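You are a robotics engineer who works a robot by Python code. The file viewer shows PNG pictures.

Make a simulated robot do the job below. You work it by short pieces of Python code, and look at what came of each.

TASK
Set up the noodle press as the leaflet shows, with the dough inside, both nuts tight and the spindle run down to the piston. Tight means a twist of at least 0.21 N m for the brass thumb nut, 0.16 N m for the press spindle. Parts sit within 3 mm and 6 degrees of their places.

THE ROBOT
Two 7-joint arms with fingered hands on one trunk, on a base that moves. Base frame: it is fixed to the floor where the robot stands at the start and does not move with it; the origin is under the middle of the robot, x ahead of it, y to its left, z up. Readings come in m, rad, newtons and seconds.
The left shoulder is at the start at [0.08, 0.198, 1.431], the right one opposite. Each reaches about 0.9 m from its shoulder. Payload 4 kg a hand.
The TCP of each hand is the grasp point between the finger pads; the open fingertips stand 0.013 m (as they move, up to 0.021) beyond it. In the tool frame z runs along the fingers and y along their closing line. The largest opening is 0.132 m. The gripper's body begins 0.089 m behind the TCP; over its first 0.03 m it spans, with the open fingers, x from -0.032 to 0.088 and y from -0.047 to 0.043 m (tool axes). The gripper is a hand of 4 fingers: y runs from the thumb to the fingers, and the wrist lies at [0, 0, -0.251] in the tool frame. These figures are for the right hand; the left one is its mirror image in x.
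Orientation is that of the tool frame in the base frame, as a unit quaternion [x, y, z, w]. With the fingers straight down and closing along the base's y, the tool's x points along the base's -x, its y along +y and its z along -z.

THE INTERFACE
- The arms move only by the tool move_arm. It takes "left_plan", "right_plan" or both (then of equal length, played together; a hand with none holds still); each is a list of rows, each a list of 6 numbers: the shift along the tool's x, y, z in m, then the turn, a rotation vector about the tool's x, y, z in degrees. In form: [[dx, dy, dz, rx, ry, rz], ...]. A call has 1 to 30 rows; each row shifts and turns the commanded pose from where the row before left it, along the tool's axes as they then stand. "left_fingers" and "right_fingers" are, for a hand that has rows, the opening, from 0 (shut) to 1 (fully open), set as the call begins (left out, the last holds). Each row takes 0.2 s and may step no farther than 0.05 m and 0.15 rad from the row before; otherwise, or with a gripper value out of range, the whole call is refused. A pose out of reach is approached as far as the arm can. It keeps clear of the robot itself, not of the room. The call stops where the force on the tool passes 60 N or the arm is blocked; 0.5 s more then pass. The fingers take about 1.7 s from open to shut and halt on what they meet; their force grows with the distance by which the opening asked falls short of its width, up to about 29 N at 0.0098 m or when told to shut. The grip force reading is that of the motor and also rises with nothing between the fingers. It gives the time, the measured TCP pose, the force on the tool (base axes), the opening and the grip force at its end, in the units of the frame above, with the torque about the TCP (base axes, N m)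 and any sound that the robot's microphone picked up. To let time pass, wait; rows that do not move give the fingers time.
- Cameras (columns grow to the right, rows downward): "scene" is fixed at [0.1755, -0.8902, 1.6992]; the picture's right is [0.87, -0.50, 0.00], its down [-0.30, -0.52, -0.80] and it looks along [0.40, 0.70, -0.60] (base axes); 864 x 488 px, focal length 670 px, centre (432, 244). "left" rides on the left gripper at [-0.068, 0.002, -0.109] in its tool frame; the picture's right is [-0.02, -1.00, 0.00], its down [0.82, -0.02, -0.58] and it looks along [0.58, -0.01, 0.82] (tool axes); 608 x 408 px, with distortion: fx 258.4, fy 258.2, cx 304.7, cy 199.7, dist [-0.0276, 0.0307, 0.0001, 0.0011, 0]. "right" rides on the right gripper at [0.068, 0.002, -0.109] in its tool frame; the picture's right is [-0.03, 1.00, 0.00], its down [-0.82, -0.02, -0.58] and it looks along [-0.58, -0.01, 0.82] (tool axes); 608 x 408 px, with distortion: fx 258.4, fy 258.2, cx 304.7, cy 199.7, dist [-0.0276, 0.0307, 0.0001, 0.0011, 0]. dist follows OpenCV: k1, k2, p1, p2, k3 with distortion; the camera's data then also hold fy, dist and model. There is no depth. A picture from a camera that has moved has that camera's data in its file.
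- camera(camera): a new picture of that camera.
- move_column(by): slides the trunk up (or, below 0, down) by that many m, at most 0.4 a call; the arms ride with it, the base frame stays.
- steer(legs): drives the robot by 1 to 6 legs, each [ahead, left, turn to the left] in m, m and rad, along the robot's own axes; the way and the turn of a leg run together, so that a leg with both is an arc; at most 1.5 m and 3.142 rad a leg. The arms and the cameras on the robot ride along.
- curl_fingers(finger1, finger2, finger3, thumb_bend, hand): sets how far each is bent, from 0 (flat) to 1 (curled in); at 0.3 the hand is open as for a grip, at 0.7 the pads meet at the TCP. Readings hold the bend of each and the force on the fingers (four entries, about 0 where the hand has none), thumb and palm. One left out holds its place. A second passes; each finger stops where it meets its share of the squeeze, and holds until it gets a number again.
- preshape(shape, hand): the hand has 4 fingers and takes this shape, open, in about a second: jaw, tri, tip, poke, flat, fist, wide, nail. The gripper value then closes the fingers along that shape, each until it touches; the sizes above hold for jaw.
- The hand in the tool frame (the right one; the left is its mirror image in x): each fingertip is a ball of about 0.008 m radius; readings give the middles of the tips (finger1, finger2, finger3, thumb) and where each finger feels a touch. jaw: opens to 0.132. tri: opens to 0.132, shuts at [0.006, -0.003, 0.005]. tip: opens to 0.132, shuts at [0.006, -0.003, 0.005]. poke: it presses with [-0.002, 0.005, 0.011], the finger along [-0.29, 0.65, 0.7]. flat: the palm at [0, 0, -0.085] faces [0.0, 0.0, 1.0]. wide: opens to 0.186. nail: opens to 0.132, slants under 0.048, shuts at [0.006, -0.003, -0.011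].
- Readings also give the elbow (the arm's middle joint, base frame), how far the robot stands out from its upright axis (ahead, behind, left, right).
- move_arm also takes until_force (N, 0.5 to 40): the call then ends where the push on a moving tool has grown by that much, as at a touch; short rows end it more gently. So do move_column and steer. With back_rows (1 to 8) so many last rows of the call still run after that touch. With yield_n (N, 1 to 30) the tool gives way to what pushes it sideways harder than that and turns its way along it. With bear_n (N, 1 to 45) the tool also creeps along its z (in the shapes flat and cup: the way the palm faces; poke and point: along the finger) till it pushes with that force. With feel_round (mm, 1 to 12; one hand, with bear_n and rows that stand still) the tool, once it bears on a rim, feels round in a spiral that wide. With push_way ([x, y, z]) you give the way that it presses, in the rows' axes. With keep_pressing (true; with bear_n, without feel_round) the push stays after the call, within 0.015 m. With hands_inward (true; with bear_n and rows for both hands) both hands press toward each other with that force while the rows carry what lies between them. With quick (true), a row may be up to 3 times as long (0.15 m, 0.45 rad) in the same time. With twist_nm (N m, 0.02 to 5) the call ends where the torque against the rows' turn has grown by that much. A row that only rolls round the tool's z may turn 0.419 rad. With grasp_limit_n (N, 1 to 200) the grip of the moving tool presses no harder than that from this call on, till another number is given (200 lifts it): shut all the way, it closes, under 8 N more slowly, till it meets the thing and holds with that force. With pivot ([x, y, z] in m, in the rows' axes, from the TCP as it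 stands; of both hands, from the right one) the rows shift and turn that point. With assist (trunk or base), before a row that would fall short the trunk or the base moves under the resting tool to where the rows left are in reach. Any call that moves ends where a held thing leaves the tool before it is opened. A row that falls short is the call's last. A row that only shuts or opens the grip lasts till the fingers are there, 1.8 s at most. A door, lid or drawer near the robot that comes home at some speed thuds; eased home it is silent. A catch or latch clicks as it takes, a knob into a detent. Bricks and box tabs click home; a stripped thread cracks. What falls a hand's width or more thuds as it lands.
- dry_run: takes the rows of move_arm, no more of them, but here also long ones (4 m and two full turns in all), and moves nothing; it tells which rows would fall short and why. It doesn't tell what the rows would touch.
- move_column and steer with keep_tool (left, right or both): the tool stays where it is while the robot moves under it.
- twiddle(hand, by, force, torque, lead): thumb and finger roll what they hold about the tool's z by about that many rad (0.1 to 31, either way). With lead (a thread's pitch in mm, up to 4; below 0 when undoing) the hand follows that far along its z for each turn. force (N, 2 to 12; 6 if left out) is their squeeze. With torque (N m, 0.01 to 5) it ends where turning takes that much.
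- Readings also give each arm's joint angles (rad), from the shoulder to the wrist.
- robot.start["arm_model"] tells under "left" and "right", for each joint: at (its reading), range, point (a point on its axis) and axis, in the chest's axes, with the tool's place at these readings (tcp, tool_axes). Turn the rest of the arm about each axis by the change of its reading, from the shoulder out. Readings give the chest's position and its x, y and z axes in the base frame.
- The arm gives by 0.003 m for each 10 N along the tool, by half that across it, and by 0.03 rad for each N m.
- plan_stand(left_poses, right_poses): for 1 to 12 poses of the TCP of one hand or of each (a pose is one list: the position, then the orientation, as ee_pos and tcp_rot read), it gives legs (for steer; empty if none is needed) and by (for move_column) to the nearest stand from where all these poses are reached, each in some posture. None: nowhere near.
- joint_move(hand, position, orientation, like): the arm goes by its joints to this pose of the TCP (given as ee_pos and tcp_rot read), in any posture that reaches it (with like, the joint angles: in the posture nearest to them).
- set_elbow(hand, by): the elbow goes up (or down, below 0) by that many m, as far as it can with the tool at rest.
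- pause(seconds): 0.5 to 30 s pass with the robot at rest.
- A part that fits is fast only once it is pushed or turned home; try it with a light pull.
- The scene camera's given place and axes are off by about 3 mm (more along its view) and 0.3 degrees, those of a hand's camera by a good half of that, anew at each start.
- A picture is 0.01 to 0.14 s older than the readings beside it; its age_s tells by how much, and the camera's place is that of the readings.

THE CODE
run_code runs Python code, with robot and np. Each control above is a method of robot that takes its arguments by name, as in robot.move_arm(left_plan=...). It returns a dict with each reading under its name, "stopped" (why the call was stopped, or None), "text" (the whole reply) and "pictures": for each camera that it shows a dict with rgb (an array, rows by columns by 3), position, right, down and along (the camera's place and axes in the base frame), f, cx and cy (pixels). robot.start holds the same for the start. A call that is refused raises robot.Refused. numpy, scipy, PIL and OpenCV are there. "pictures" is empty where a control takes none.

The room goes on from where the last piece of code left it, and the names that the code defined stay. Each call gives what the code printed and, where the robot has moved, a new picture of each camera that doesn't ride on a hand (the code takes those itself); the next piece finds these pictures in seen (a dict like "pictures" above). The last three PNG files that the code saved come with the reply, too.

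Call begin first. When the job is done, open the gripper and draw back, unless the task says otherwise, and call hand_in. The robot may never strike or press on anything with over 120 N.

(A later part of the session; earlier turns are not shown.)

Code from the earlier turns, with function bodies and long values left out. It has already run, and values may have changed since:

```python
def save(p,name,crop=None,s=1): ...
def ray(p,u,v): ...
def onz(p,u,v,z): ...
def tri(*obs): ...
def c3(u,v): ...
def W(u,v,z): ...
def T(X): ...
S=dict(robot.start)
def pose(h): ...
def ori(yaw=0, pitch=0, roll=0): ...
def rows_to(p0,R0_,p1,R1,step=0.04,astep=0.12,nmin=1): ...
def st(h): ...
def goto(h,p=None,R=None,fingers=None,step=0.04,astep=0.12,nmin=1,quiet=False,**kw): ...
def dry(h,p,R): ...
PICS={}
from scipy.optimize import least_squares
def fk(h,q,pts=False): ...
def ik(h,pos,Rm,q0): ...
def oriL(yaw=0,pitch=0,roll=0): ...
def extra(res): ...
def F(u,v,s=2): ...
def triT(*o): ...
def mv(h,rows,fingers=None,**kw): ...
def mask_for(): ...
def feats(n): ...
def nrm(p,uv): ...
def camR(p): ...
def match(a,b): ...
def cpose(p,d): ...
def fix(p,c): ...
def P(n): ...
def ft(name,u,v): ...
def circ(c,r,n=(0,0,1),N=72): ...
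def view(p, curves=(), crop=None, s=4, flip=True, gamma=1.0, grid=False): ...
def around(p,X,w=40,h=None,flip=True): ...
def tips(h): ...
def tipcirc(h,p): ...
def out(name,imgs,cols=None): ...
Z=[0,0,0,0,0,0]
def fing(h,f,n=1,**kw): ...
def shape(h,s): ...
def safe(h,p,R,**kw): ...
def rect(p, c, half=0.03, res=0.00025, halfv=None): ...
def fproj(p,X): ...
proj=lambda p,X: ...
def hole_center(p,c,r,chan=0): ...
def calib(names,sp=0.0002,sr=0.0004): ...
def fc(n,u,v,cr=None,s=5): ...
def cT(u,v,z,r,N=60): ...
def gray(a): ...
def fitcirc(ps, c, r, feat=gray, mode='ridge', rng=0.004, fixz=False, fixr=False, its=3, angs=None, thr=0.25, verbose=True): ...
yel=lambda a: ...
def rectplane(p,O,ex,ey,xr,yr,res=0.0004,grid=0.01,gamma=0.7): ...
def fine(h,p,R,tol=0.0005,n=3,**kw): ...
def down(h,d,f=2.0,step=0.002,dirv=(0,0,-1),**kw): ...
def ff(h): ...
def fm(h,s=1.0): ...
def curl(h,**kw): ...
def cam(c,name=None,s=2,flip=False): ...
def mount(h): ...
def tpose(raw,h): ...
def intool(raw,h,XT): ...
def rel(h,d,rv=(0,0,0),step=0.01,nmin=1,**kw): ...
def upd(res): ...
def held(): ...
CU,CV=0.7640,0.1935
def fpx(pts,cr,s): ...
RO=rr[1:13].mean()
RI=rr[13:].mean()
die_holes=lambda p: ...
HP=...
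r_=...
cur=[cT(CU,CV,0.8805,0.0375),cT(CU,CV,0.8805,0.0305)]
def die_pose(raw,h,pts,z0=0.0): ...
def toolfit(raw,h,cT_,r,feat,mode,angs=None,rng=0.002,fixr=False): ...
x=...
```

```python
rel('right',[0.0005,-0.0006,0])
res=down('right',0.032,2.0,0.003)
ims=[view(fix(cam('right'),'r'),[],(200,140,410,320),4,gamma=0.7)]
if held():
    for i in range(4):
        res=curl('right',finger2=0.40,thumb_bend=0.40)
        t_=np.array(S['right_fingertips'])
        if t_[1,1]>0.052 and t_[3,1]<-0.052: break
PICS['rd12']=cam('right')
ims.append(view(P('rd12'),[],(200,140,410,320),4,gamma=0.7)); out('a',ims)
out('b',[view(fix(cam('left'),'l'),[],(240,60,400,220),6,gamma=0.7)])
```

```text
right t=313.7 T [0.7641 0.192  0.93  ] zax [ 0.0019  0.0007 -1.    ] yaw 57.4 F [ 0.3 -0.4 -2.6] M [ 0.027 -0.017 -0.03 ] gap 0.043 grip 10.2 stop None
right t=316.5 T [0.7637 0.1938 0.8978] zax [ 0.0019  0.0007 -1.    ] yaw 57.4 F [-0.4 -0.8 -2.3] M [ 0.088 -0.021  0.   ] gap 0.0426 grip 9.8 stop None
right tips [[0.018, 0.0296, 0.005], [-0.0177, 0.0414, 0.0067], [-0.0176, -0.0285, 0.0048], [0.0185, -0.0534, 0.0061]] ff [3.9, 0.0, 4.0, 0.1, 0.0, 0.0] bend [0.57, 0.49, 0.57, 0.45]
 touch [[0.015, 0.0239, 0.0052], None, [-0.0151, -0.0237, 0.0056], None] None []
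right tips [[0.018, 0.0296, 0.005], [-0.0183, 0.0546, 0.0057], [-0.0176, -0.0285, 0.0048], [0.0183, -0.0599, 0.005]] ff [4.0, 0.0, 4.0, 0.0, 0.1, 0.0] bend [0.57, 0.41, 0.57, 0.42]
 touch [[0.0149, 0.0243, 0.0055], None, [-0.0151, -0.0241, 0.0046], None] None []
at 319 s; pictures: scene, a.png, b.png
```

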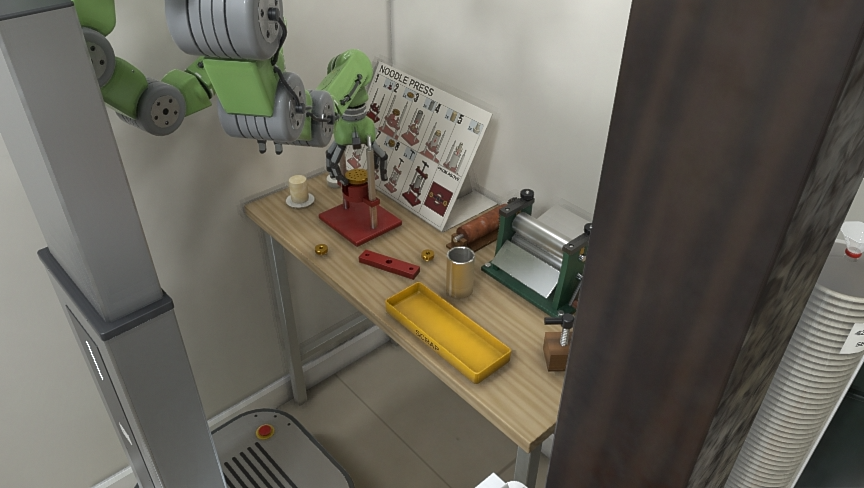

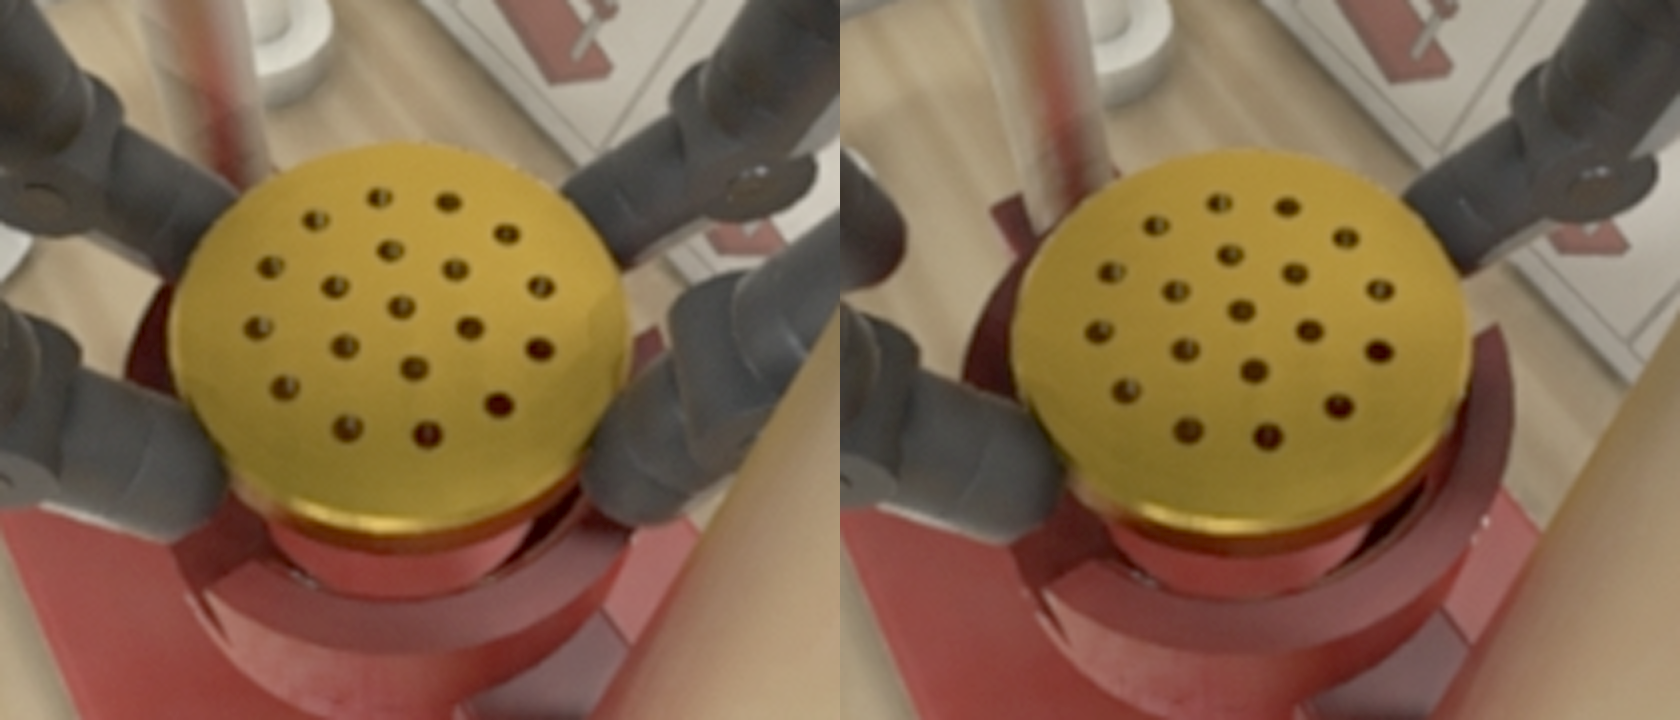

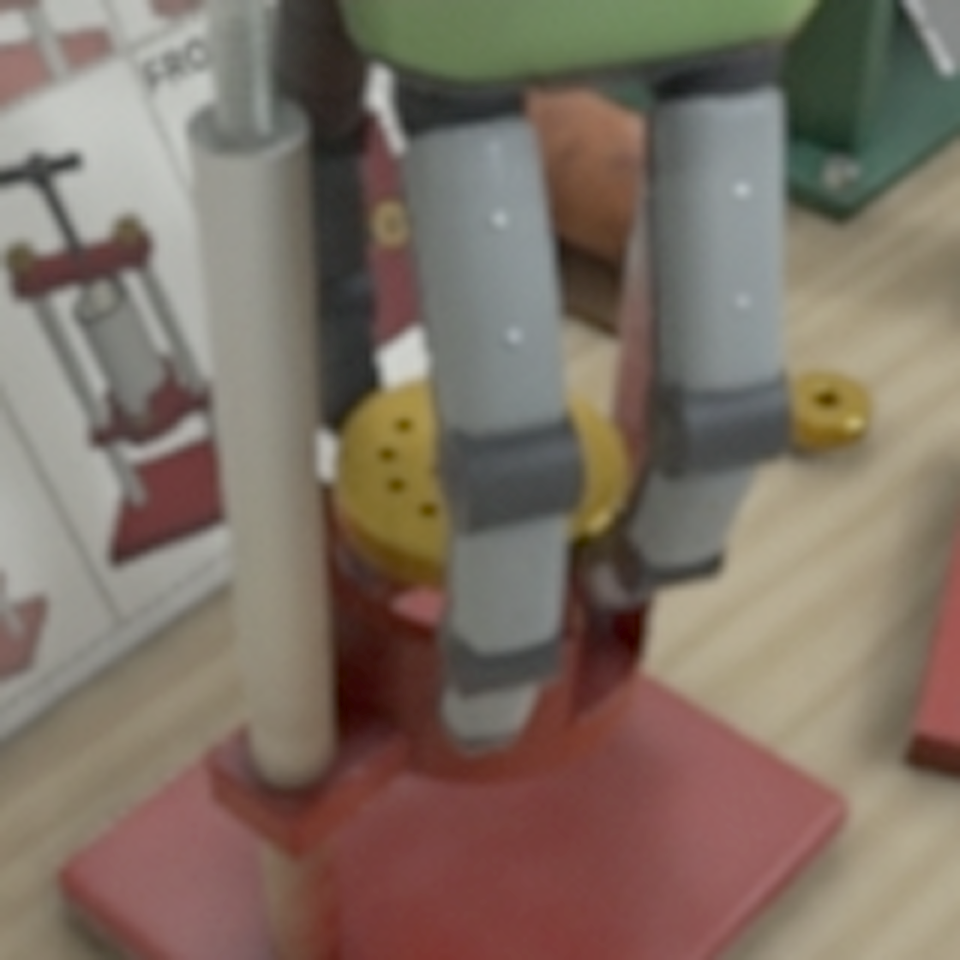

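```python
res=down('right',0.017,1.5,0.001); ff('right')
ims=[view(fix(cam('right'),'r'),[],(200,140,410,320),4,gamma=0.7)]
if held():
    res=down('right',0.022,1.5,0.001); ff('right'); print(S['right_touch'])
    ims.append(view(fix(cam('right'),'r'),[],(200,140,410,320),4,gamma=0.7))
out('a',ims)
out('b',[view(fix(cam('left'),'l'),[],(240,60,400,220),6,gamma=0.7)])
```

```text
right t=322.2 T [0.7646 0.1934 0.8808] zax [ 0.0019  0.0007 -1.    ] yaw 57.4 F [-0.6  1.  -2. ] M [-0.027  0.017  0.04 ] gap 0.0751 grip 3.6 stop None
right tips [[0.018, 0.0296, 0.005], [-0.0191, 0.0566, 0.0068], [-0.0176, -0.0285, 0.0048], [0.0183, -0.0599, 0.005]] ff [4.2, 0.1, 3.9, 0.0, 0.1, 0.0] bend [0.56, 0.41, 0.58, 0.42]
  >> ["stopped in row 11 (right hand): the force on the tool changed by as much as was asked; the commanded pose now lies on the row's line, as far along as the tool got"]
right t=325.0 T [0.7641 0.1937 0.8734] zax [ 0.0019  0.0007 -1.    ] yaw 57.4 F [-1.6 -1.2 -1.8] M [ 0.034 -0.029  0.   ] gap 0.0751 grip 4.0 stop stopped in row 11 (right hand): the force on the tool changed by as much as was asked; the commanded pose now lies on the row's line, as far along as the tool got
right tips [[0.018, 0.0296, 0.005], [-0.0177, 0.0567, 0.0051], [-0.0178, -0.0288, 0.0061], [0.0183, -0.0599, 0.005]] ff [4.0, 0.0, 2.9, 0.0, 0.1, 0.0] bend [0.56, 0.4, 0.57, 0.42]
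[[0.0142, 0.025, 0.0049], None, [-0.0149, -0.023, 0.0051], None]
at 325 s; pictures: scene, a.png, b.png
```

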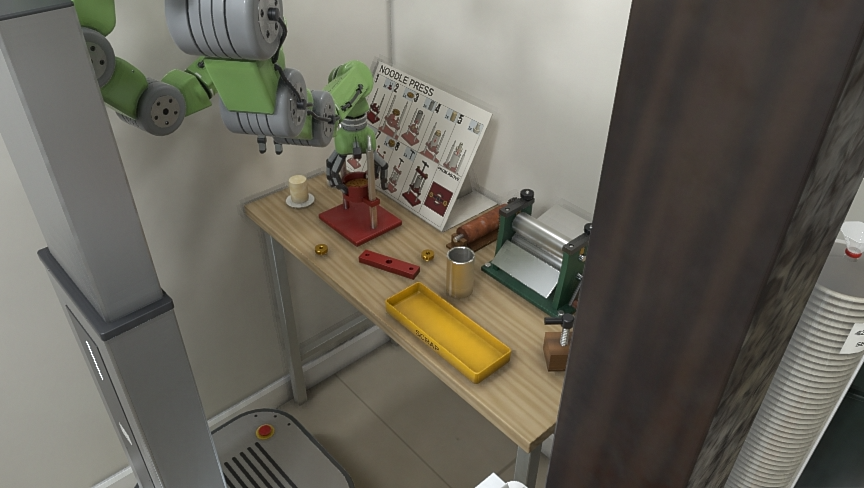

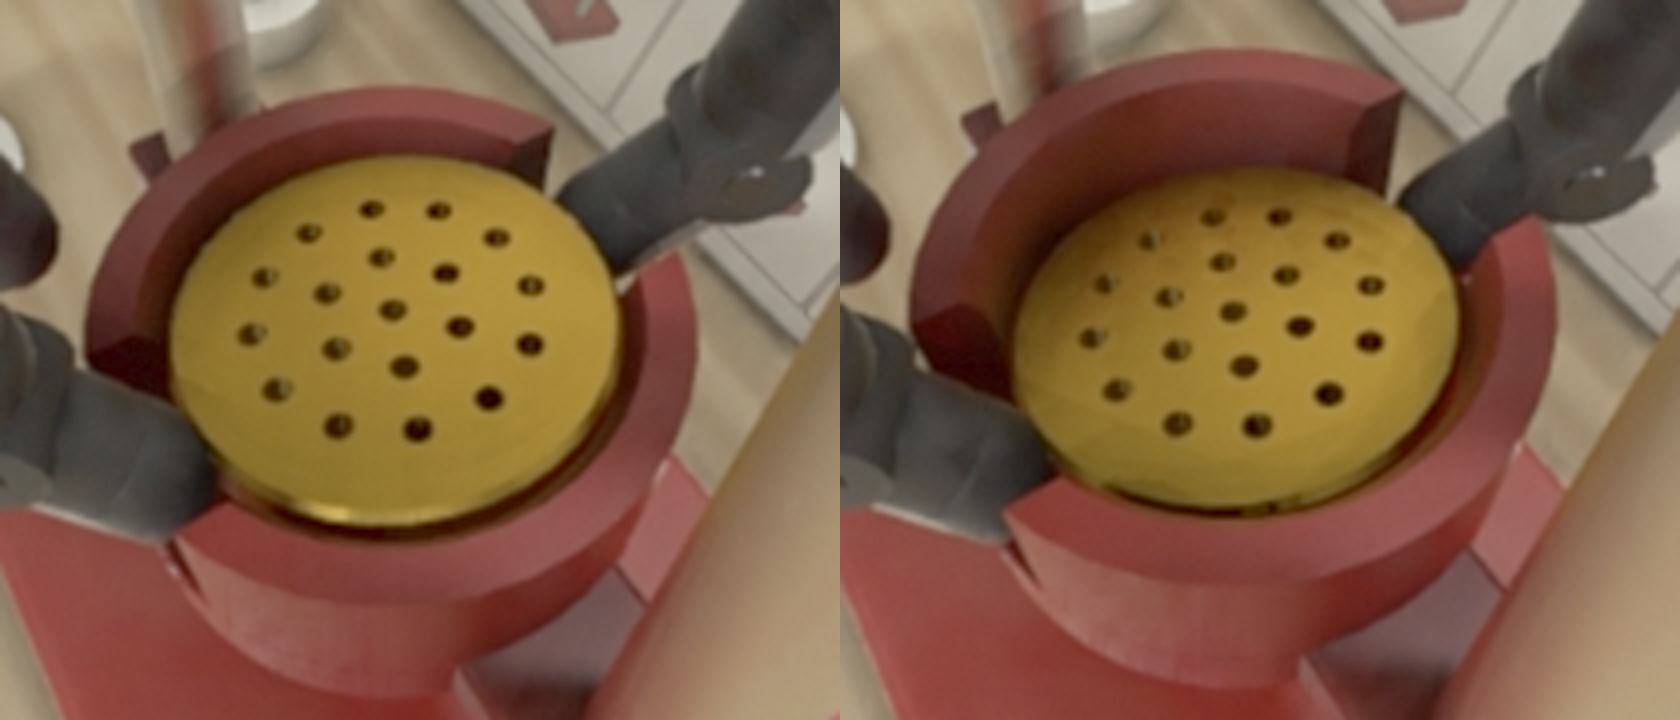

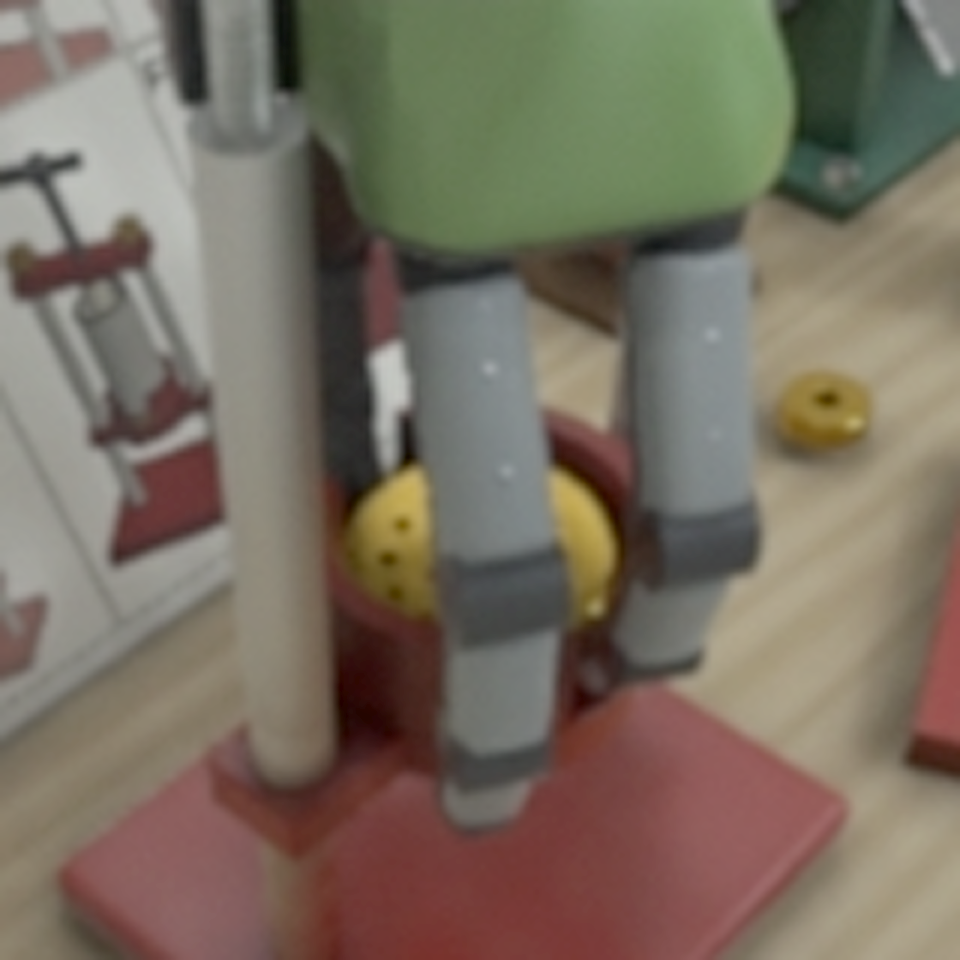

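```python
def mf(h,s=1.5):
    upd(robot.pause(seconds=s)); f=T(S[h+'_mean force']); print('mean F(T)',f.round(2),'M',T(S[h+'_moment']).round(3)); return f
mf('right')
HP=fpx([(1233-840,311),(1213-840,217),(1280-840,217),(1337-840,241),(1371-840,286),(1370-840,342),(1329-840,394),(1257-840,425),(1178-840,423),(1117-840,390),(1093-840,337),(1105-840,284),(1151-840,240),(1223-840,262),(1286-840,275),(1300-840,326),(1244-840,366),(1177-840,349),(1169-840,297)],(200,140),4)
raw=cam('right'); x=die_pose(raw,'right',HP); print(intool(raw,'right',(CU,CV,0.8805)))
x=toolfit(raw,'right',(CU,CV,0.8805),0.0375,lambda a:(a[...,0].astype(np.float32)-a[...,1])/(a[...,0]+10.),'down',angs=np.r_[30:150:3,215:250:3,295:330:3])
out('a',[view(fix(raw,'r'),[cT(*x[:3],x[3]),cT(*x[:3],0.030)],(200,140,410,320),5,gamma=0.7)])
```

```text
mean F(T) [-1.24 -0.88 -2.17] M [ 0.007 -0.012 -0.04 ]
die in tool [-0.001   0.0008  0.0019  0.1481 -0.0832] res 0.03
[ 0.0005 -0.0004 -0.0065]
fit [0.7638 0.1954 0.8805 0.0383] n 56 med res mm 0.10
  in tool [-0.0011  0.0008 -0.0065]
at 326 s; pictures: scene, a.png
```

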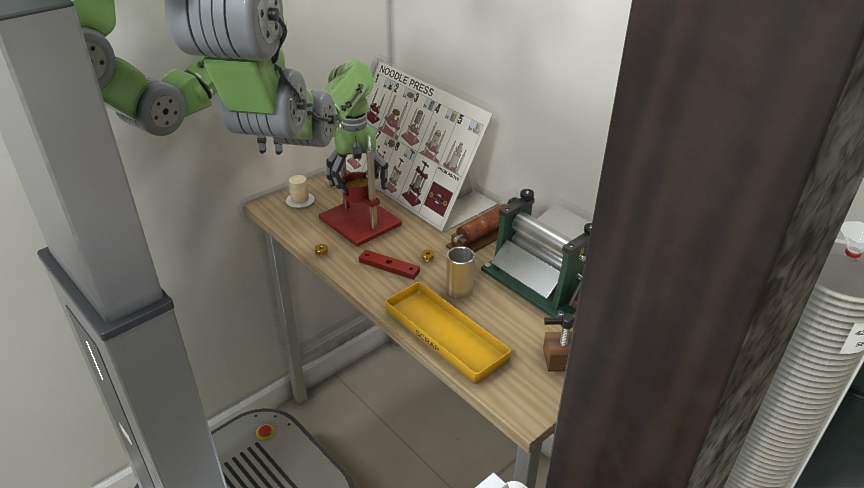

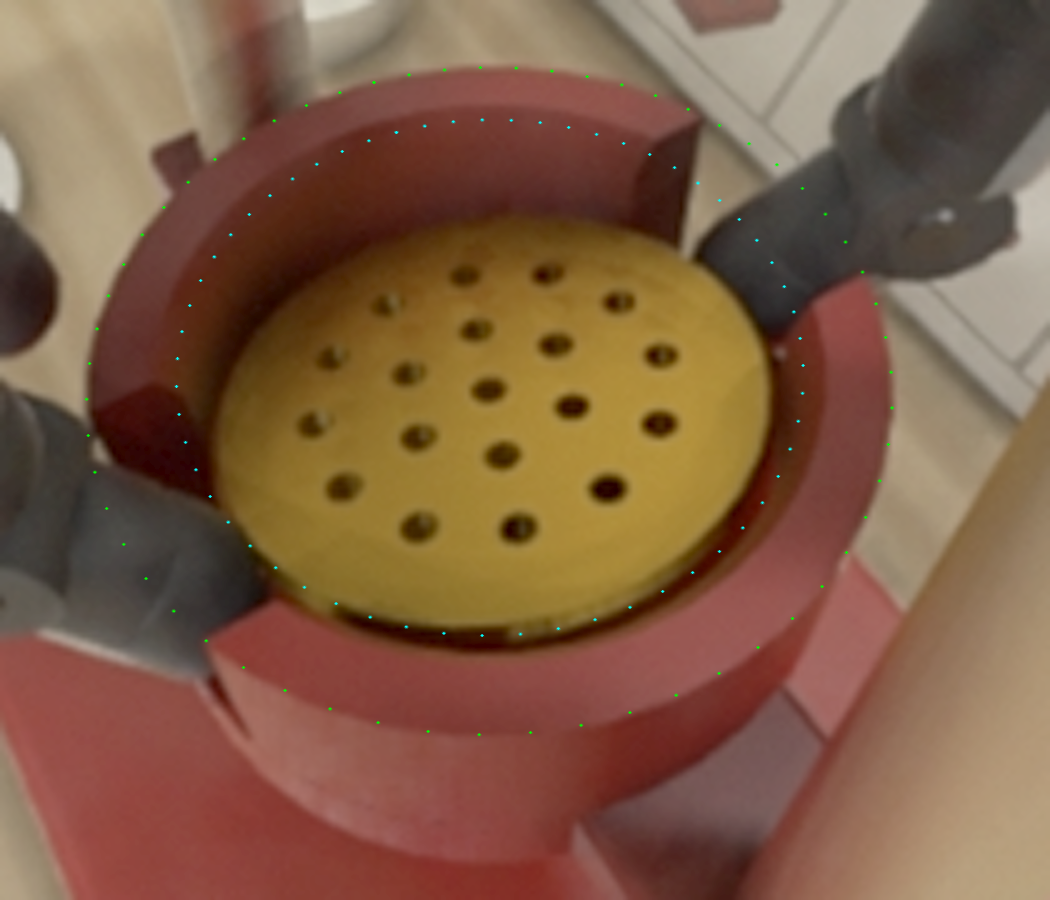

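```python
rel('right',[0.0006,0,0]); mf('right',1)
res=down('right',0.011,2.0,0.001); ff('right'); print(S['right_touch']); mf('right',1)
out('a',[view(fix(cam('right'),'r'),[],(200,140,410,320),4,gamma=0.7),view(fix(cam('left'),'l'),[],(240,60,400,220),4,gamma=0.7)])
```

```text
right t=327.1 T [0.7635 0.1936 0.8742] zax [ 0.0019  0.0007 -1.    ] yaw 57.4 F [ 0.2  0.4 -1.8] M [ 0.    0.   -0.03] gap 0.0753 grip 3.0 stop None
mean F(T) [ 0.04 -0.28 -2.02] M [-0.014 -0.058 -0.01 ]
  >> ["stopped in row 6 (right hand): the force on the tool changed by as much as was asked; the commanded pose now lies on the row's line, as far along as the tool got"]
right t=329.7 T [0.763  0.1932 0.873 ] zax [ 0.0019  0.0007 -1.    ] yaw 57.4 F [-0.1  1.7 -1.9] M [ 0.012 -0.034 -0.01 ] gap 0.0753 grip 3.5 stop stopped in row 6 (right hand): the force on the tool changed by as much as was asked; the commanded pose now lies on the row's line, as far along as the tool got
right tips [[0.0181, 0.0305, 0.005], [-0.0178, 0.057, 0.0049], [-0.0178, -0.0288, 0.0061], [0.0183, -0.0599, 0.005]] ff [3.3, 0.0, 3.5, 0.0, 0.0, 0.0] bend [0.56, 0.4, 0.57, 0.42]
[[0.0157, 0.0247, 0.0047], None, [-0.0148, -0.0233, 0.0058], None]
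mean F(T) [ 0.02  0.45 -2.14] M [ 0.007  0.029 -0.02 ]
at 331 s; pictures: scene, a.png
```

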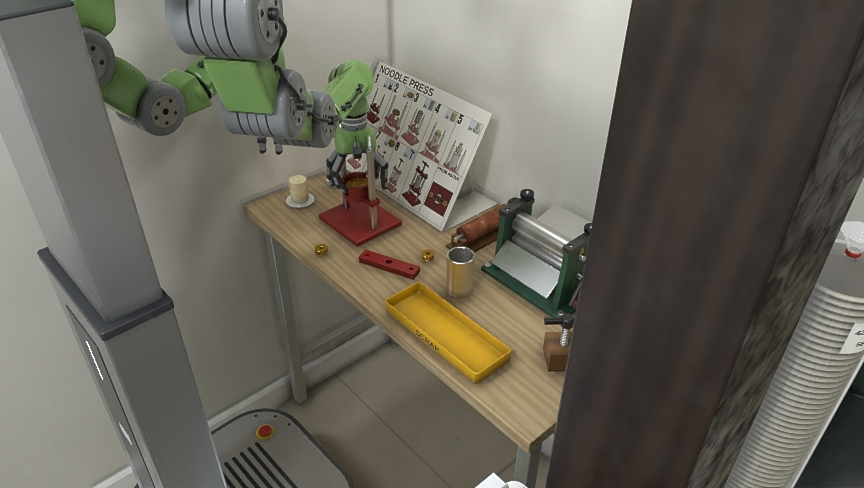

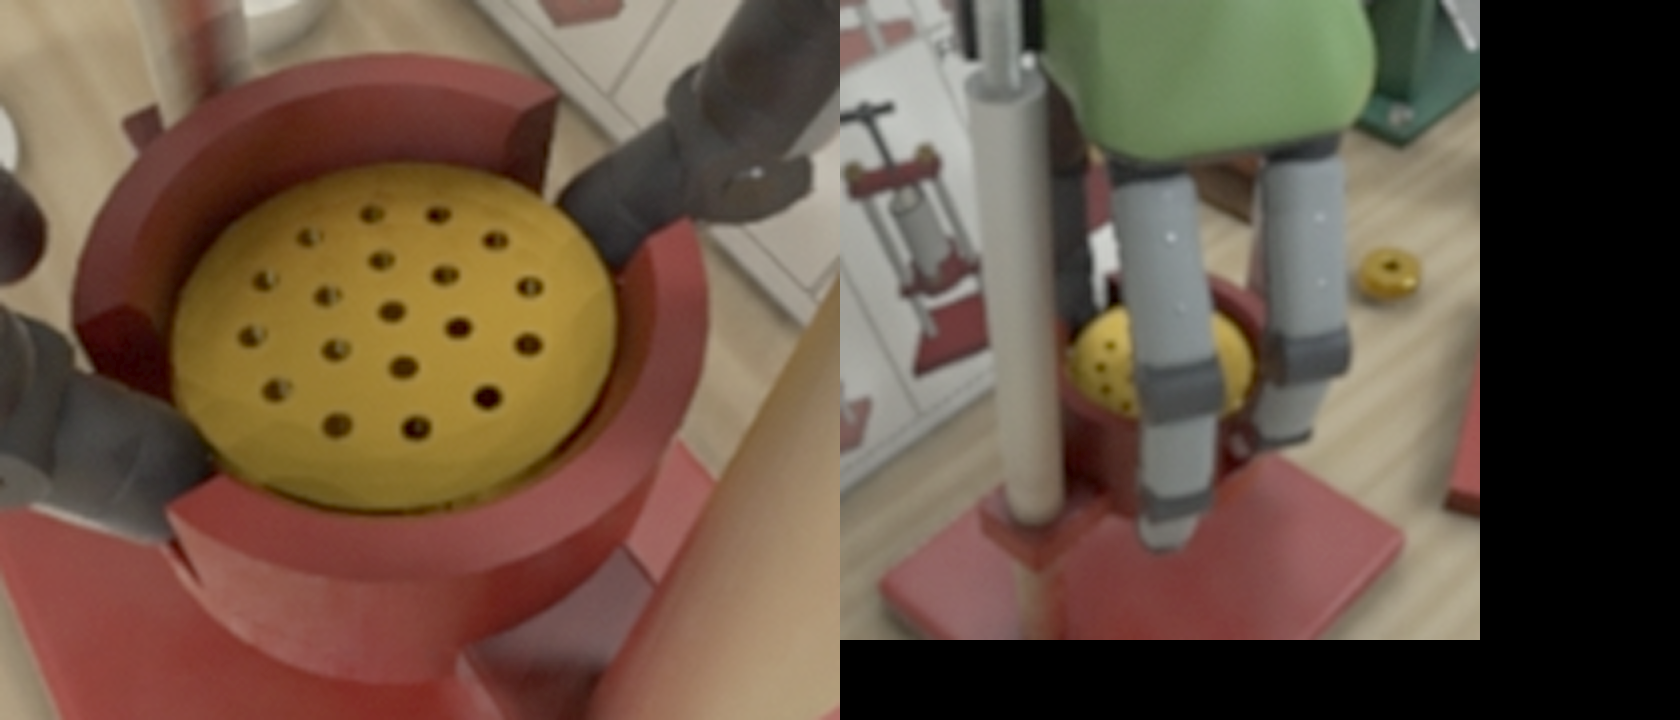

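```python
rel('right',[-0.0003,0,-0.001])
for i in range(2):
    res=curl('right',finger1=0.50,finger3=0.50)
mf('right',1)
ims=[view(fix(cam('right'),'r'),[],(200,140,410,320),4,gamma=0.7)]
res=down('right',-0.06,3.0,0.004)
PICS['rd13']=cam('right');ims.append(view(P('rd13'),[],(200,170,410,350),4,gamma=0.7));out('a',ims)
out('b',[view(fix(cam('left'),'l'),[],(240,60,400,220),6,gamma=0.7)])
```

```text
right t=330.9 T [0.7637 0.1918 0.8745] zax [ 0.0019  0.0007 -1.    ] yaw 57.4 F [ 0.2  1.  -1.9] M [-0.008  0.053  0.02 ] gap 0.0753 grip 3.3 stop None
right tips [[0.0177, 0.0405, 0.0051], [-0.0178, 0.057, 0.0049], [-0.0179, -0.0402, 0.0056], [0.0183, -0.0599, 0.005]] ff [0.1, 0.0, 0.1, 0.0, 0.0, 0.0] bend [0.5, 0.4, 0.51, 0.42]
 touch None None []
right tips [[0.0177, 0.0405, 0.0051], [-0.0178, 0.057, 0.0049], [-0.0181, -0.0421, 0.0059], [0.0183, -0.0599, 0.005]] ff [0.0, 0.0, 0.0, 0.1, 0.0, 0.0] bend [0.5, 0.4, 0.5, 0.41]
 touch None None []
mean F(T) [-0.17 -0.23  0.23] M [-0.036 -0.022 -0.01 ]
right t=337.3 T [0.7645 0.1928 0.9353] zax [ 0.0019  0.0007 -1.    ] yaw 57.4 F [-0.7  0.1 -1. ] M [ 0.025 -0.026  0.01 ] gap 0.0853 grip 0.1 stop None
at 337 s; pictures: scene, a.png, b.png
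```

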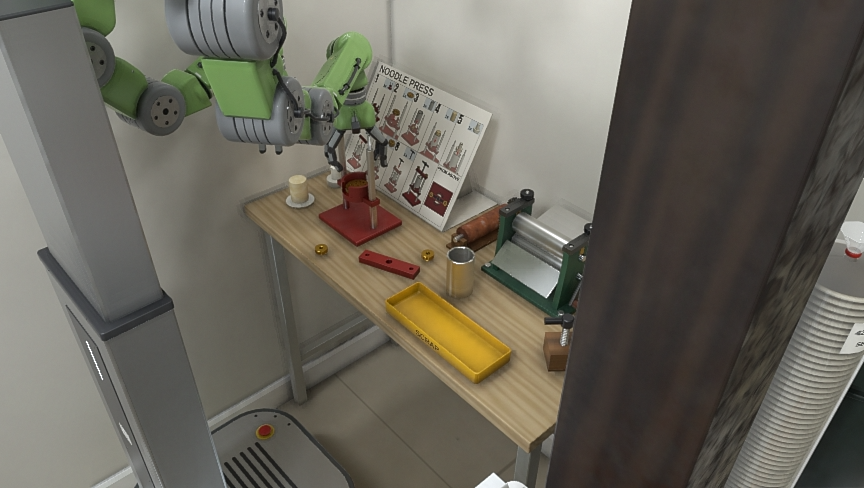

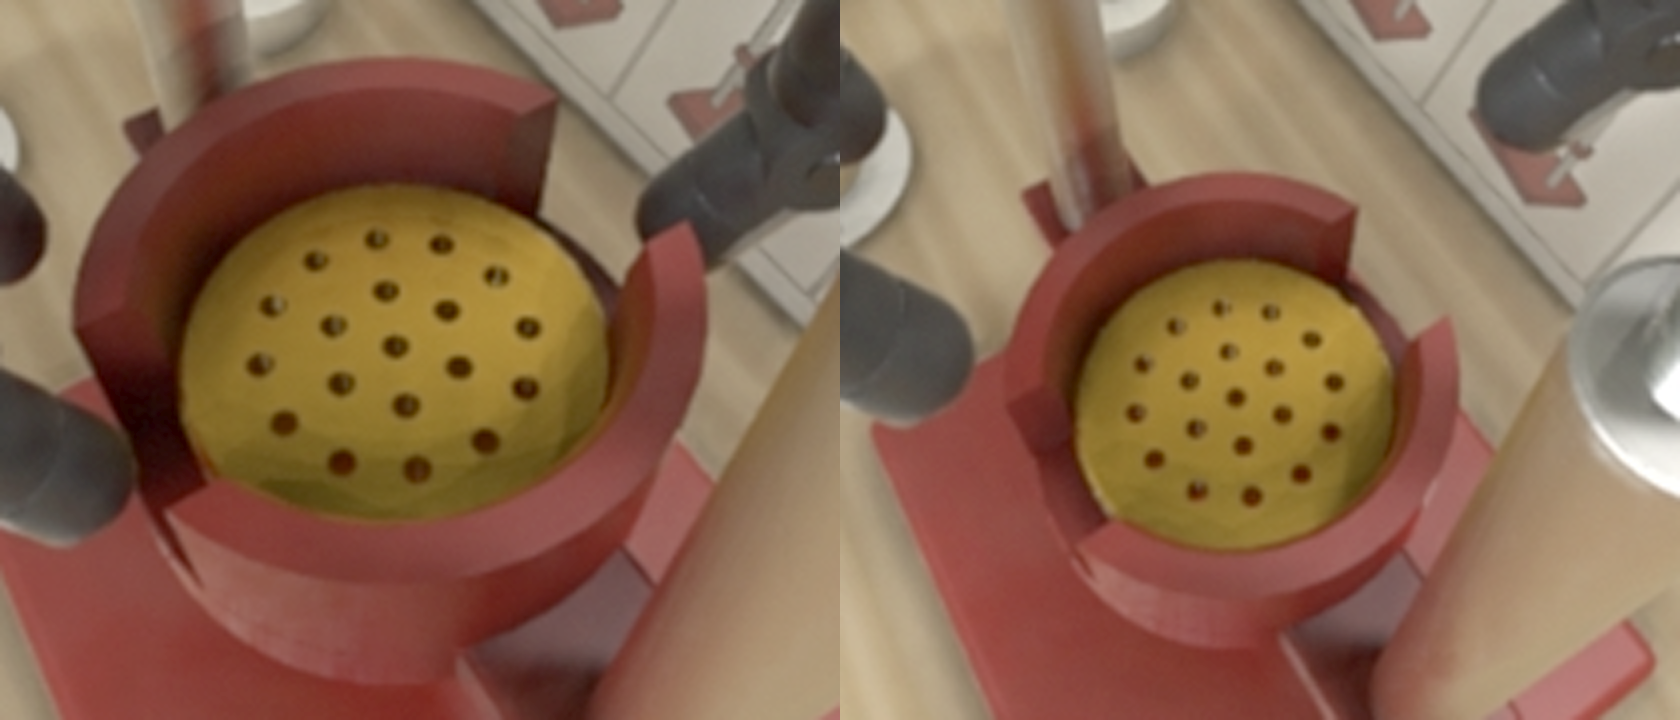

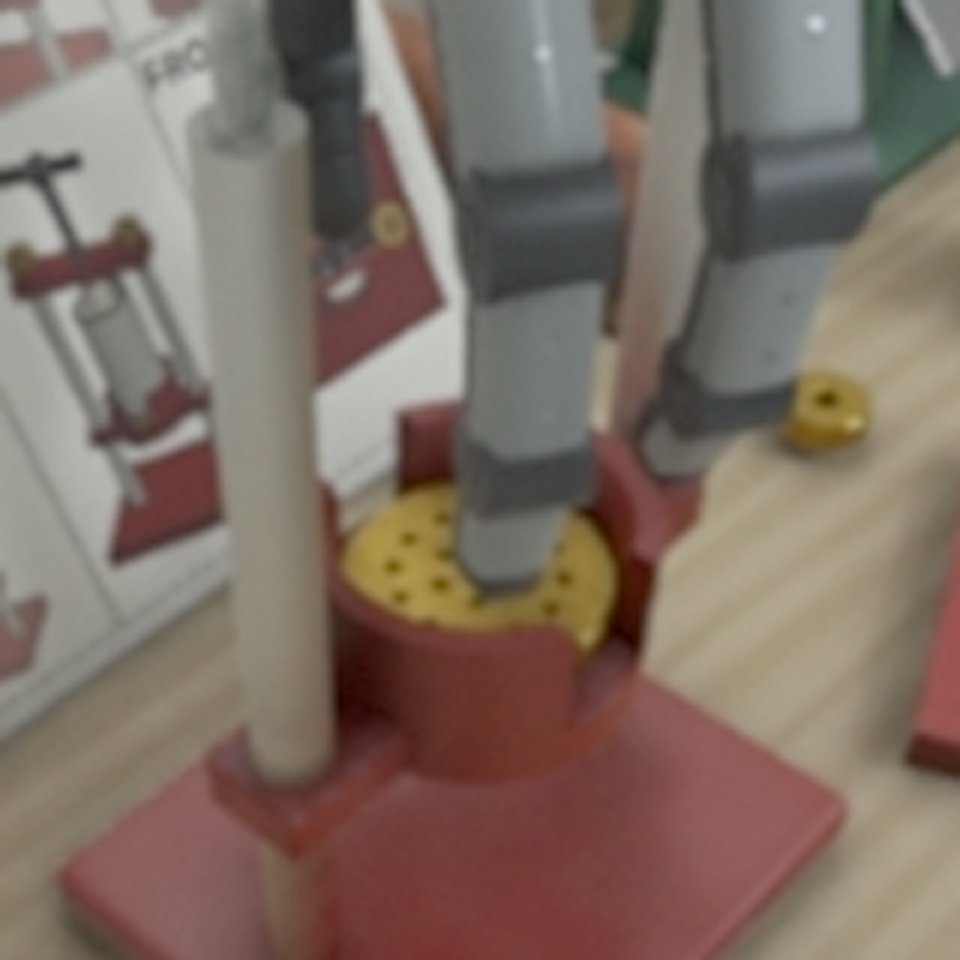

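```python
HP=fpx([(u-840,v) for u,v in[(1236,398),(1222,308),(1271,312),(1312,340),(1335,383),(1332,432),(1301,474),(1251,496),(1197,491),(1155,459),(1136,412),(1143,364),(1177,326),(1229,351),(1274,368),(1283,414),(1243,445),(1197,428),(1190,380)]],(200,170),4)
x=die_pose(PICS['rd13'],'right',HP,0.07); p0,R=tpose(PICS['rd13'],'right'); print(T(p0+R.apply(x[:3])))
res=down('right',-0.12,3.0,0.005)
PICS['rd14']=cam('right');PICS['ld14']=cam('left')
out('a',[view(P('rd14'),[],(200,220,400,400),4,gamma=0.7),view(P('ld14'),[],(240,60,400,220),4,gamma=0.7)])
```

```text
die in tool [-0.0004  0.0011  0.0682  0.0109  0.0053] res 0.07
[0.764  0.1941 0.8661]
right t=342.6 T [0.7638 0.192  1.0554] zax [ 0.0019  0.0007 -1.    ] yaw 57.4 F [ 0.4  0.4 -0.6] M [-0.007  0.012 -0.03 ] gap 0.0853 grip 0.1 stop None
at 343 s; pictures: scene, a.png
```

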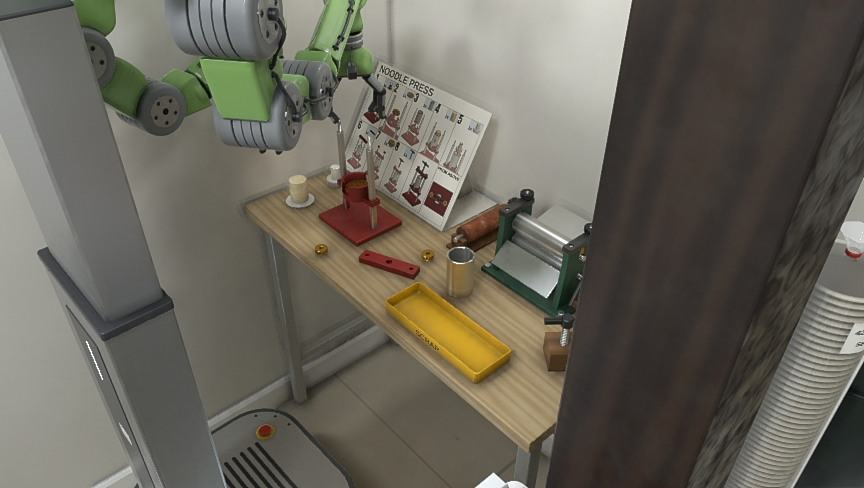

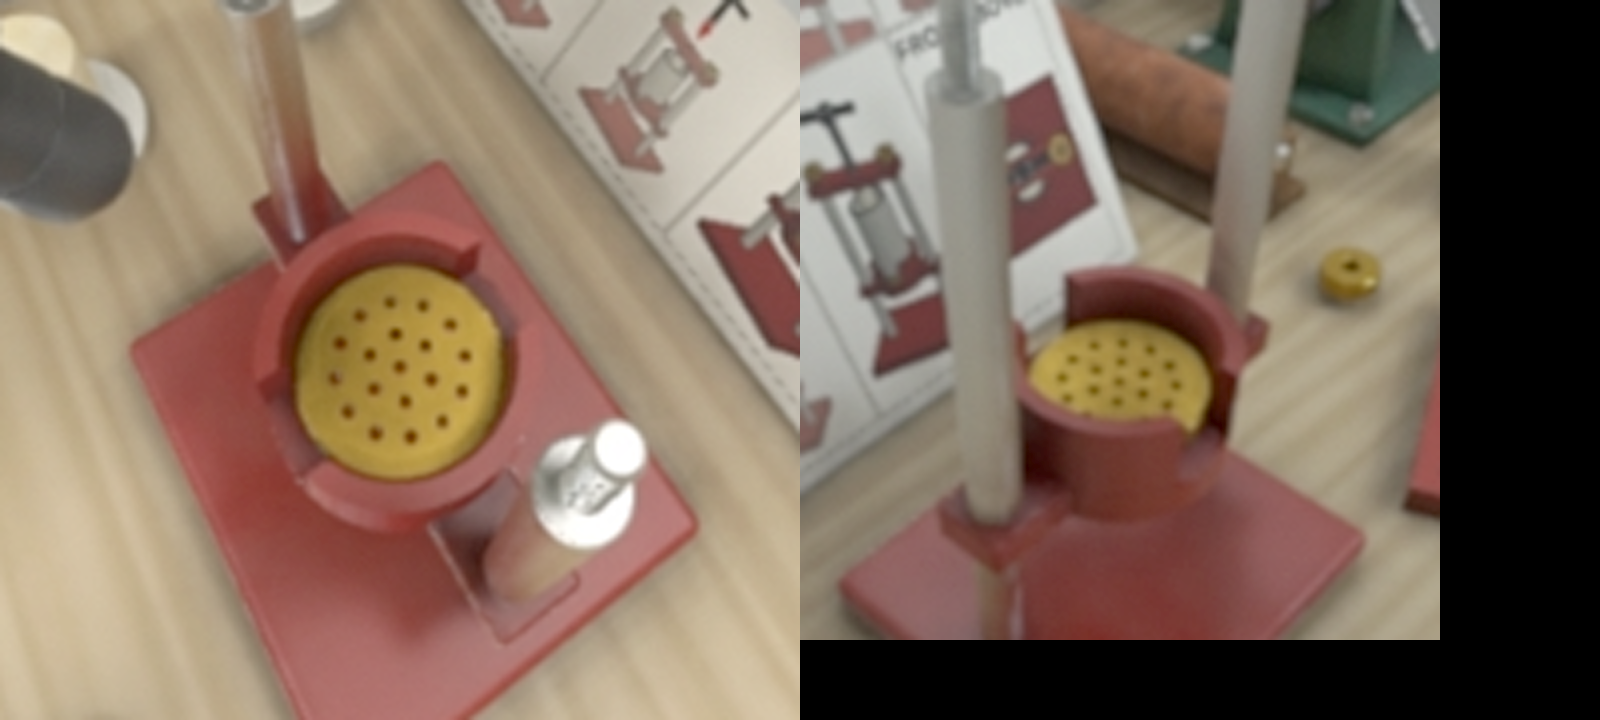

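```python
def zon(p,uv,XT):
    # height at which the ray passes nearest the vertical through XT
    o,r_=ray(p,*uv); o=T(o);r_=T(r_); t=((np.array(XT[:2])-o[:2])@r_[:2])/(r_[:2]@r_[:2]); Q=o+t*r_; return Q
p=P('rd13'); top=T(onz(p,*fpx([(517,207)],(200,170),4)[0],0.8805)); print(top,zon(p,fpx([(506,275)],(200,170),4)[0],top))
p=P('ld14'); top=T(onz(p,*fpx([(1180-800,424)],(240,60),4)[0],0.8805)); print(top,zon(p,fpx([(1178-800,478)],(240,60),4)[0],top))
p=P('rd6'); out('a',[view(p,[cT(CU,CV,0.858,0.0383),cT(CU,CV,0.8805,0.0383),cT(CU,CV,0.848,0.0383)],(220,30,340,130),8,gamma=0.7)])
```

```text
[0.7999 0.2074 0.8805] [0.7999 0.2074 0.8544]
[0.7303 0.2071 0.8805] [0.7288 0.2063 0.8574]
at 343 s; pictures: a.png
```

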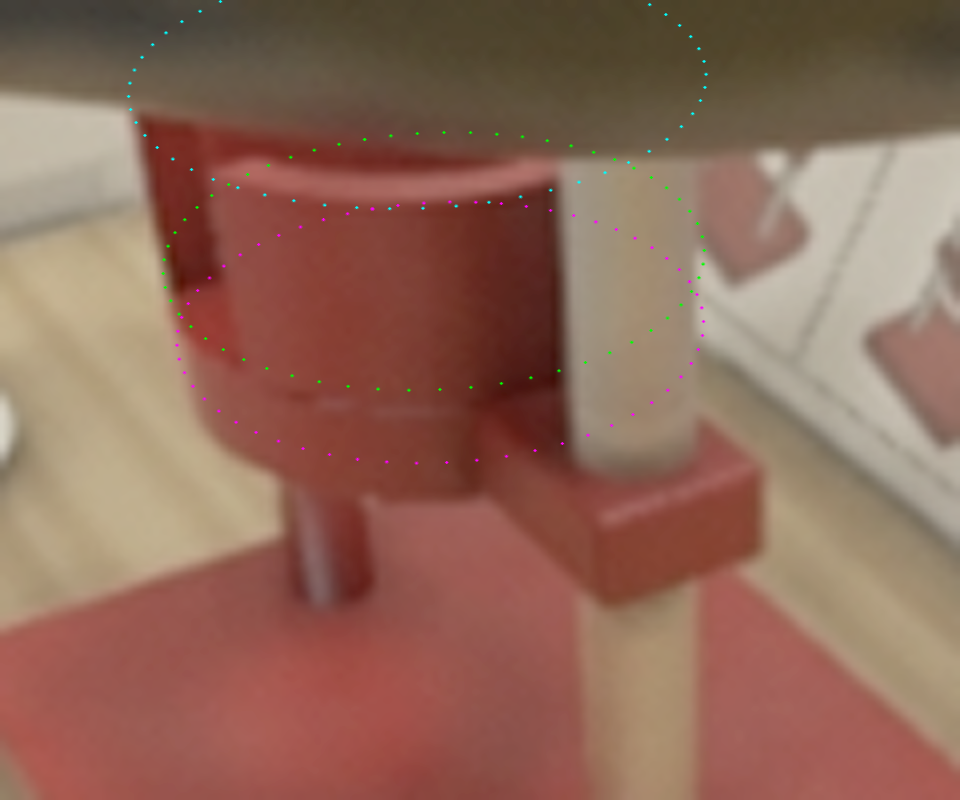

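```python
safe('right',W(0.74,0.0,1.05),ori(57.5),fingers=0.6)
safe('right',W(0.7623,-0.1495,0.90),ori(57.5))
PICS['rb1']=cam('right')
x=toolfit(PICS['rb1'],'right',(0.7623,-0.1495,0.8542),0.0273,gray,'ridge',rng=0.004)
out('a',[view(P('rb1'),[cT(*x[:3],x[3])],None,2)])
```

```text
right t=344.3 T [ 0.7397 -0.0007  1.0473] zax [-0.0015  0.0037 -1.    ] yaw 57.4 F [0.1 0.4 0.3] M [-0.005  0.022  0.01 ] gap 0.0787 grip 0.2 stop None
right t=346.0 T [ 0.7622 -0.1497  0.9043] zax [-0.0015  0.0037 -1.    ] yaw 57.4 F [ 0.6 -0.1  0.1] M [-0.024 -0.015  0.01 ] gap 0.0788 grip 0.0 stop None
fit [ 0.7606 -0.1496  0.8542  0.0278] n 42 med res mm 0.15
  in tool [0.0006 0.0009 0.0492]
at 346 s; pictures: scene, a.png
```

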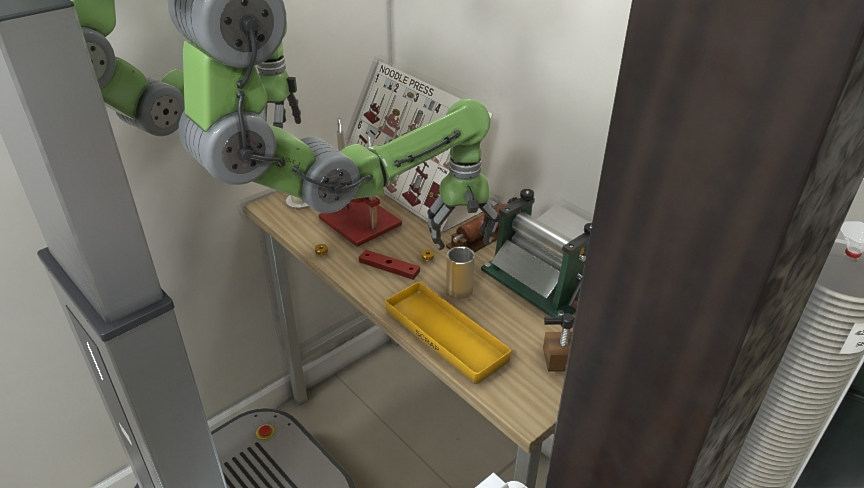

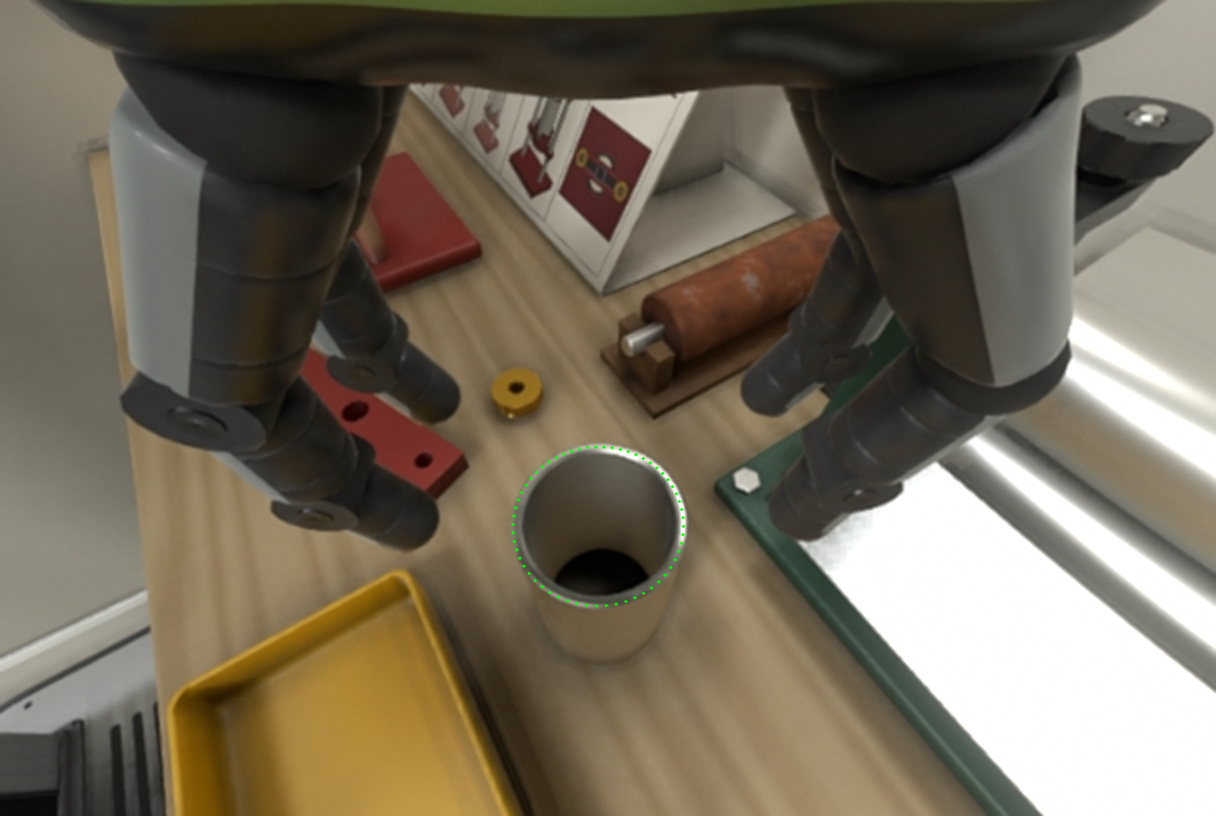

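```python
rel('right',[0.0004,0.0007,0.0],fingers=0.52)
res=down('right',0.060,3.0,0.005)
res=mv('right',[Z]*3,0.0,grasp_limit_n=18); st('right'); ff('right');print(S['right_touch'])
rel('right',[0,0,-0.008],step=0.002); mf('right',2); ff('right');print(S['right_touch'])
PICS['rb2']=cam('right'); out('a',[view(P('rb2'),[],(150,80,460,340),3)])
```

```text
right t=346.9 T [ 0.7625 -0.149   0.9046] zax [-0.0007  0.0019 -1.    ] yaw 57.4 F [ 0.6  0.7 -0.6] M [ 0.014  0.017 -0.01 ] gap 0.0644 grip 0.2 stop None
right t=349.7 T [ 0.7631 -0.1501  0.8428] zax [-0.0026  0.0011 -1.    ] yaw 57.4 F [ 0.1 -0.8 -1.1] M [-0.017 -0.027  0.02 ] gap 0.0681 grip 0.0 stop None
right t=351.7 T [ 0.7622 -0.1484  0.8419] zax [-0.0026  0.0011 -1.    ] yaw 57.4 F [-0.3  1.2 -0.1] M [-0.034  0.029 -0.01 ] gap 0.0416 grip 18.2 stop None
right tips [[0.0177, 0.0285, 0.0049], [-0.018, 0.0281, 0.0053], [-0.0181, -0.0266, 0.0056], [0.0191, -0.0267, 0.0042]] ff [16.5, 15.6, 15.2, 0.0, 14.4, 0.0] bend [0.58, 0.58, 0.58, 0.57]
[[0.016, 0.0232, 0.005], [-0.0148, 0.0238, 0.0051], [-0.0164, -0.0223, 0.0054], [0.0168, -0.0235, 0.0051]]
right t=353.5 T [ 0.761  -0.1494  0.8499] zax [-0.0026  0.0011 -1.    ] yaw 57.4 F [ 0.2  0.8 -3.7] M [0. 0. 0.] gap 0.0415 grip 18.1 stop None
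mean F(T) [-0.12  0.17 -4.32] M [ 0.026  0.025 -0.02 ]
right tips [[0.0177, 0.0285, 0.0049], [-0.018, 0.0281, 0.0053], [-0.0181, -0.0266, 0.0056], [0.0191, -0.0267, 0.0042]] ff [16.2, 15.6, 15.4, 0.0, 14.6, 0.0] bend [0.58, 0.58, 0.58, 0.57]
[[0.0164, 0.0244, 0.0046], [-0.0157, 0.0239, 0.0042], [-0.0162, -0.0237, 0.0056], [0.0167, -0.0236, 0.0048]]
at 356 s; pictures: scene, a.png
```

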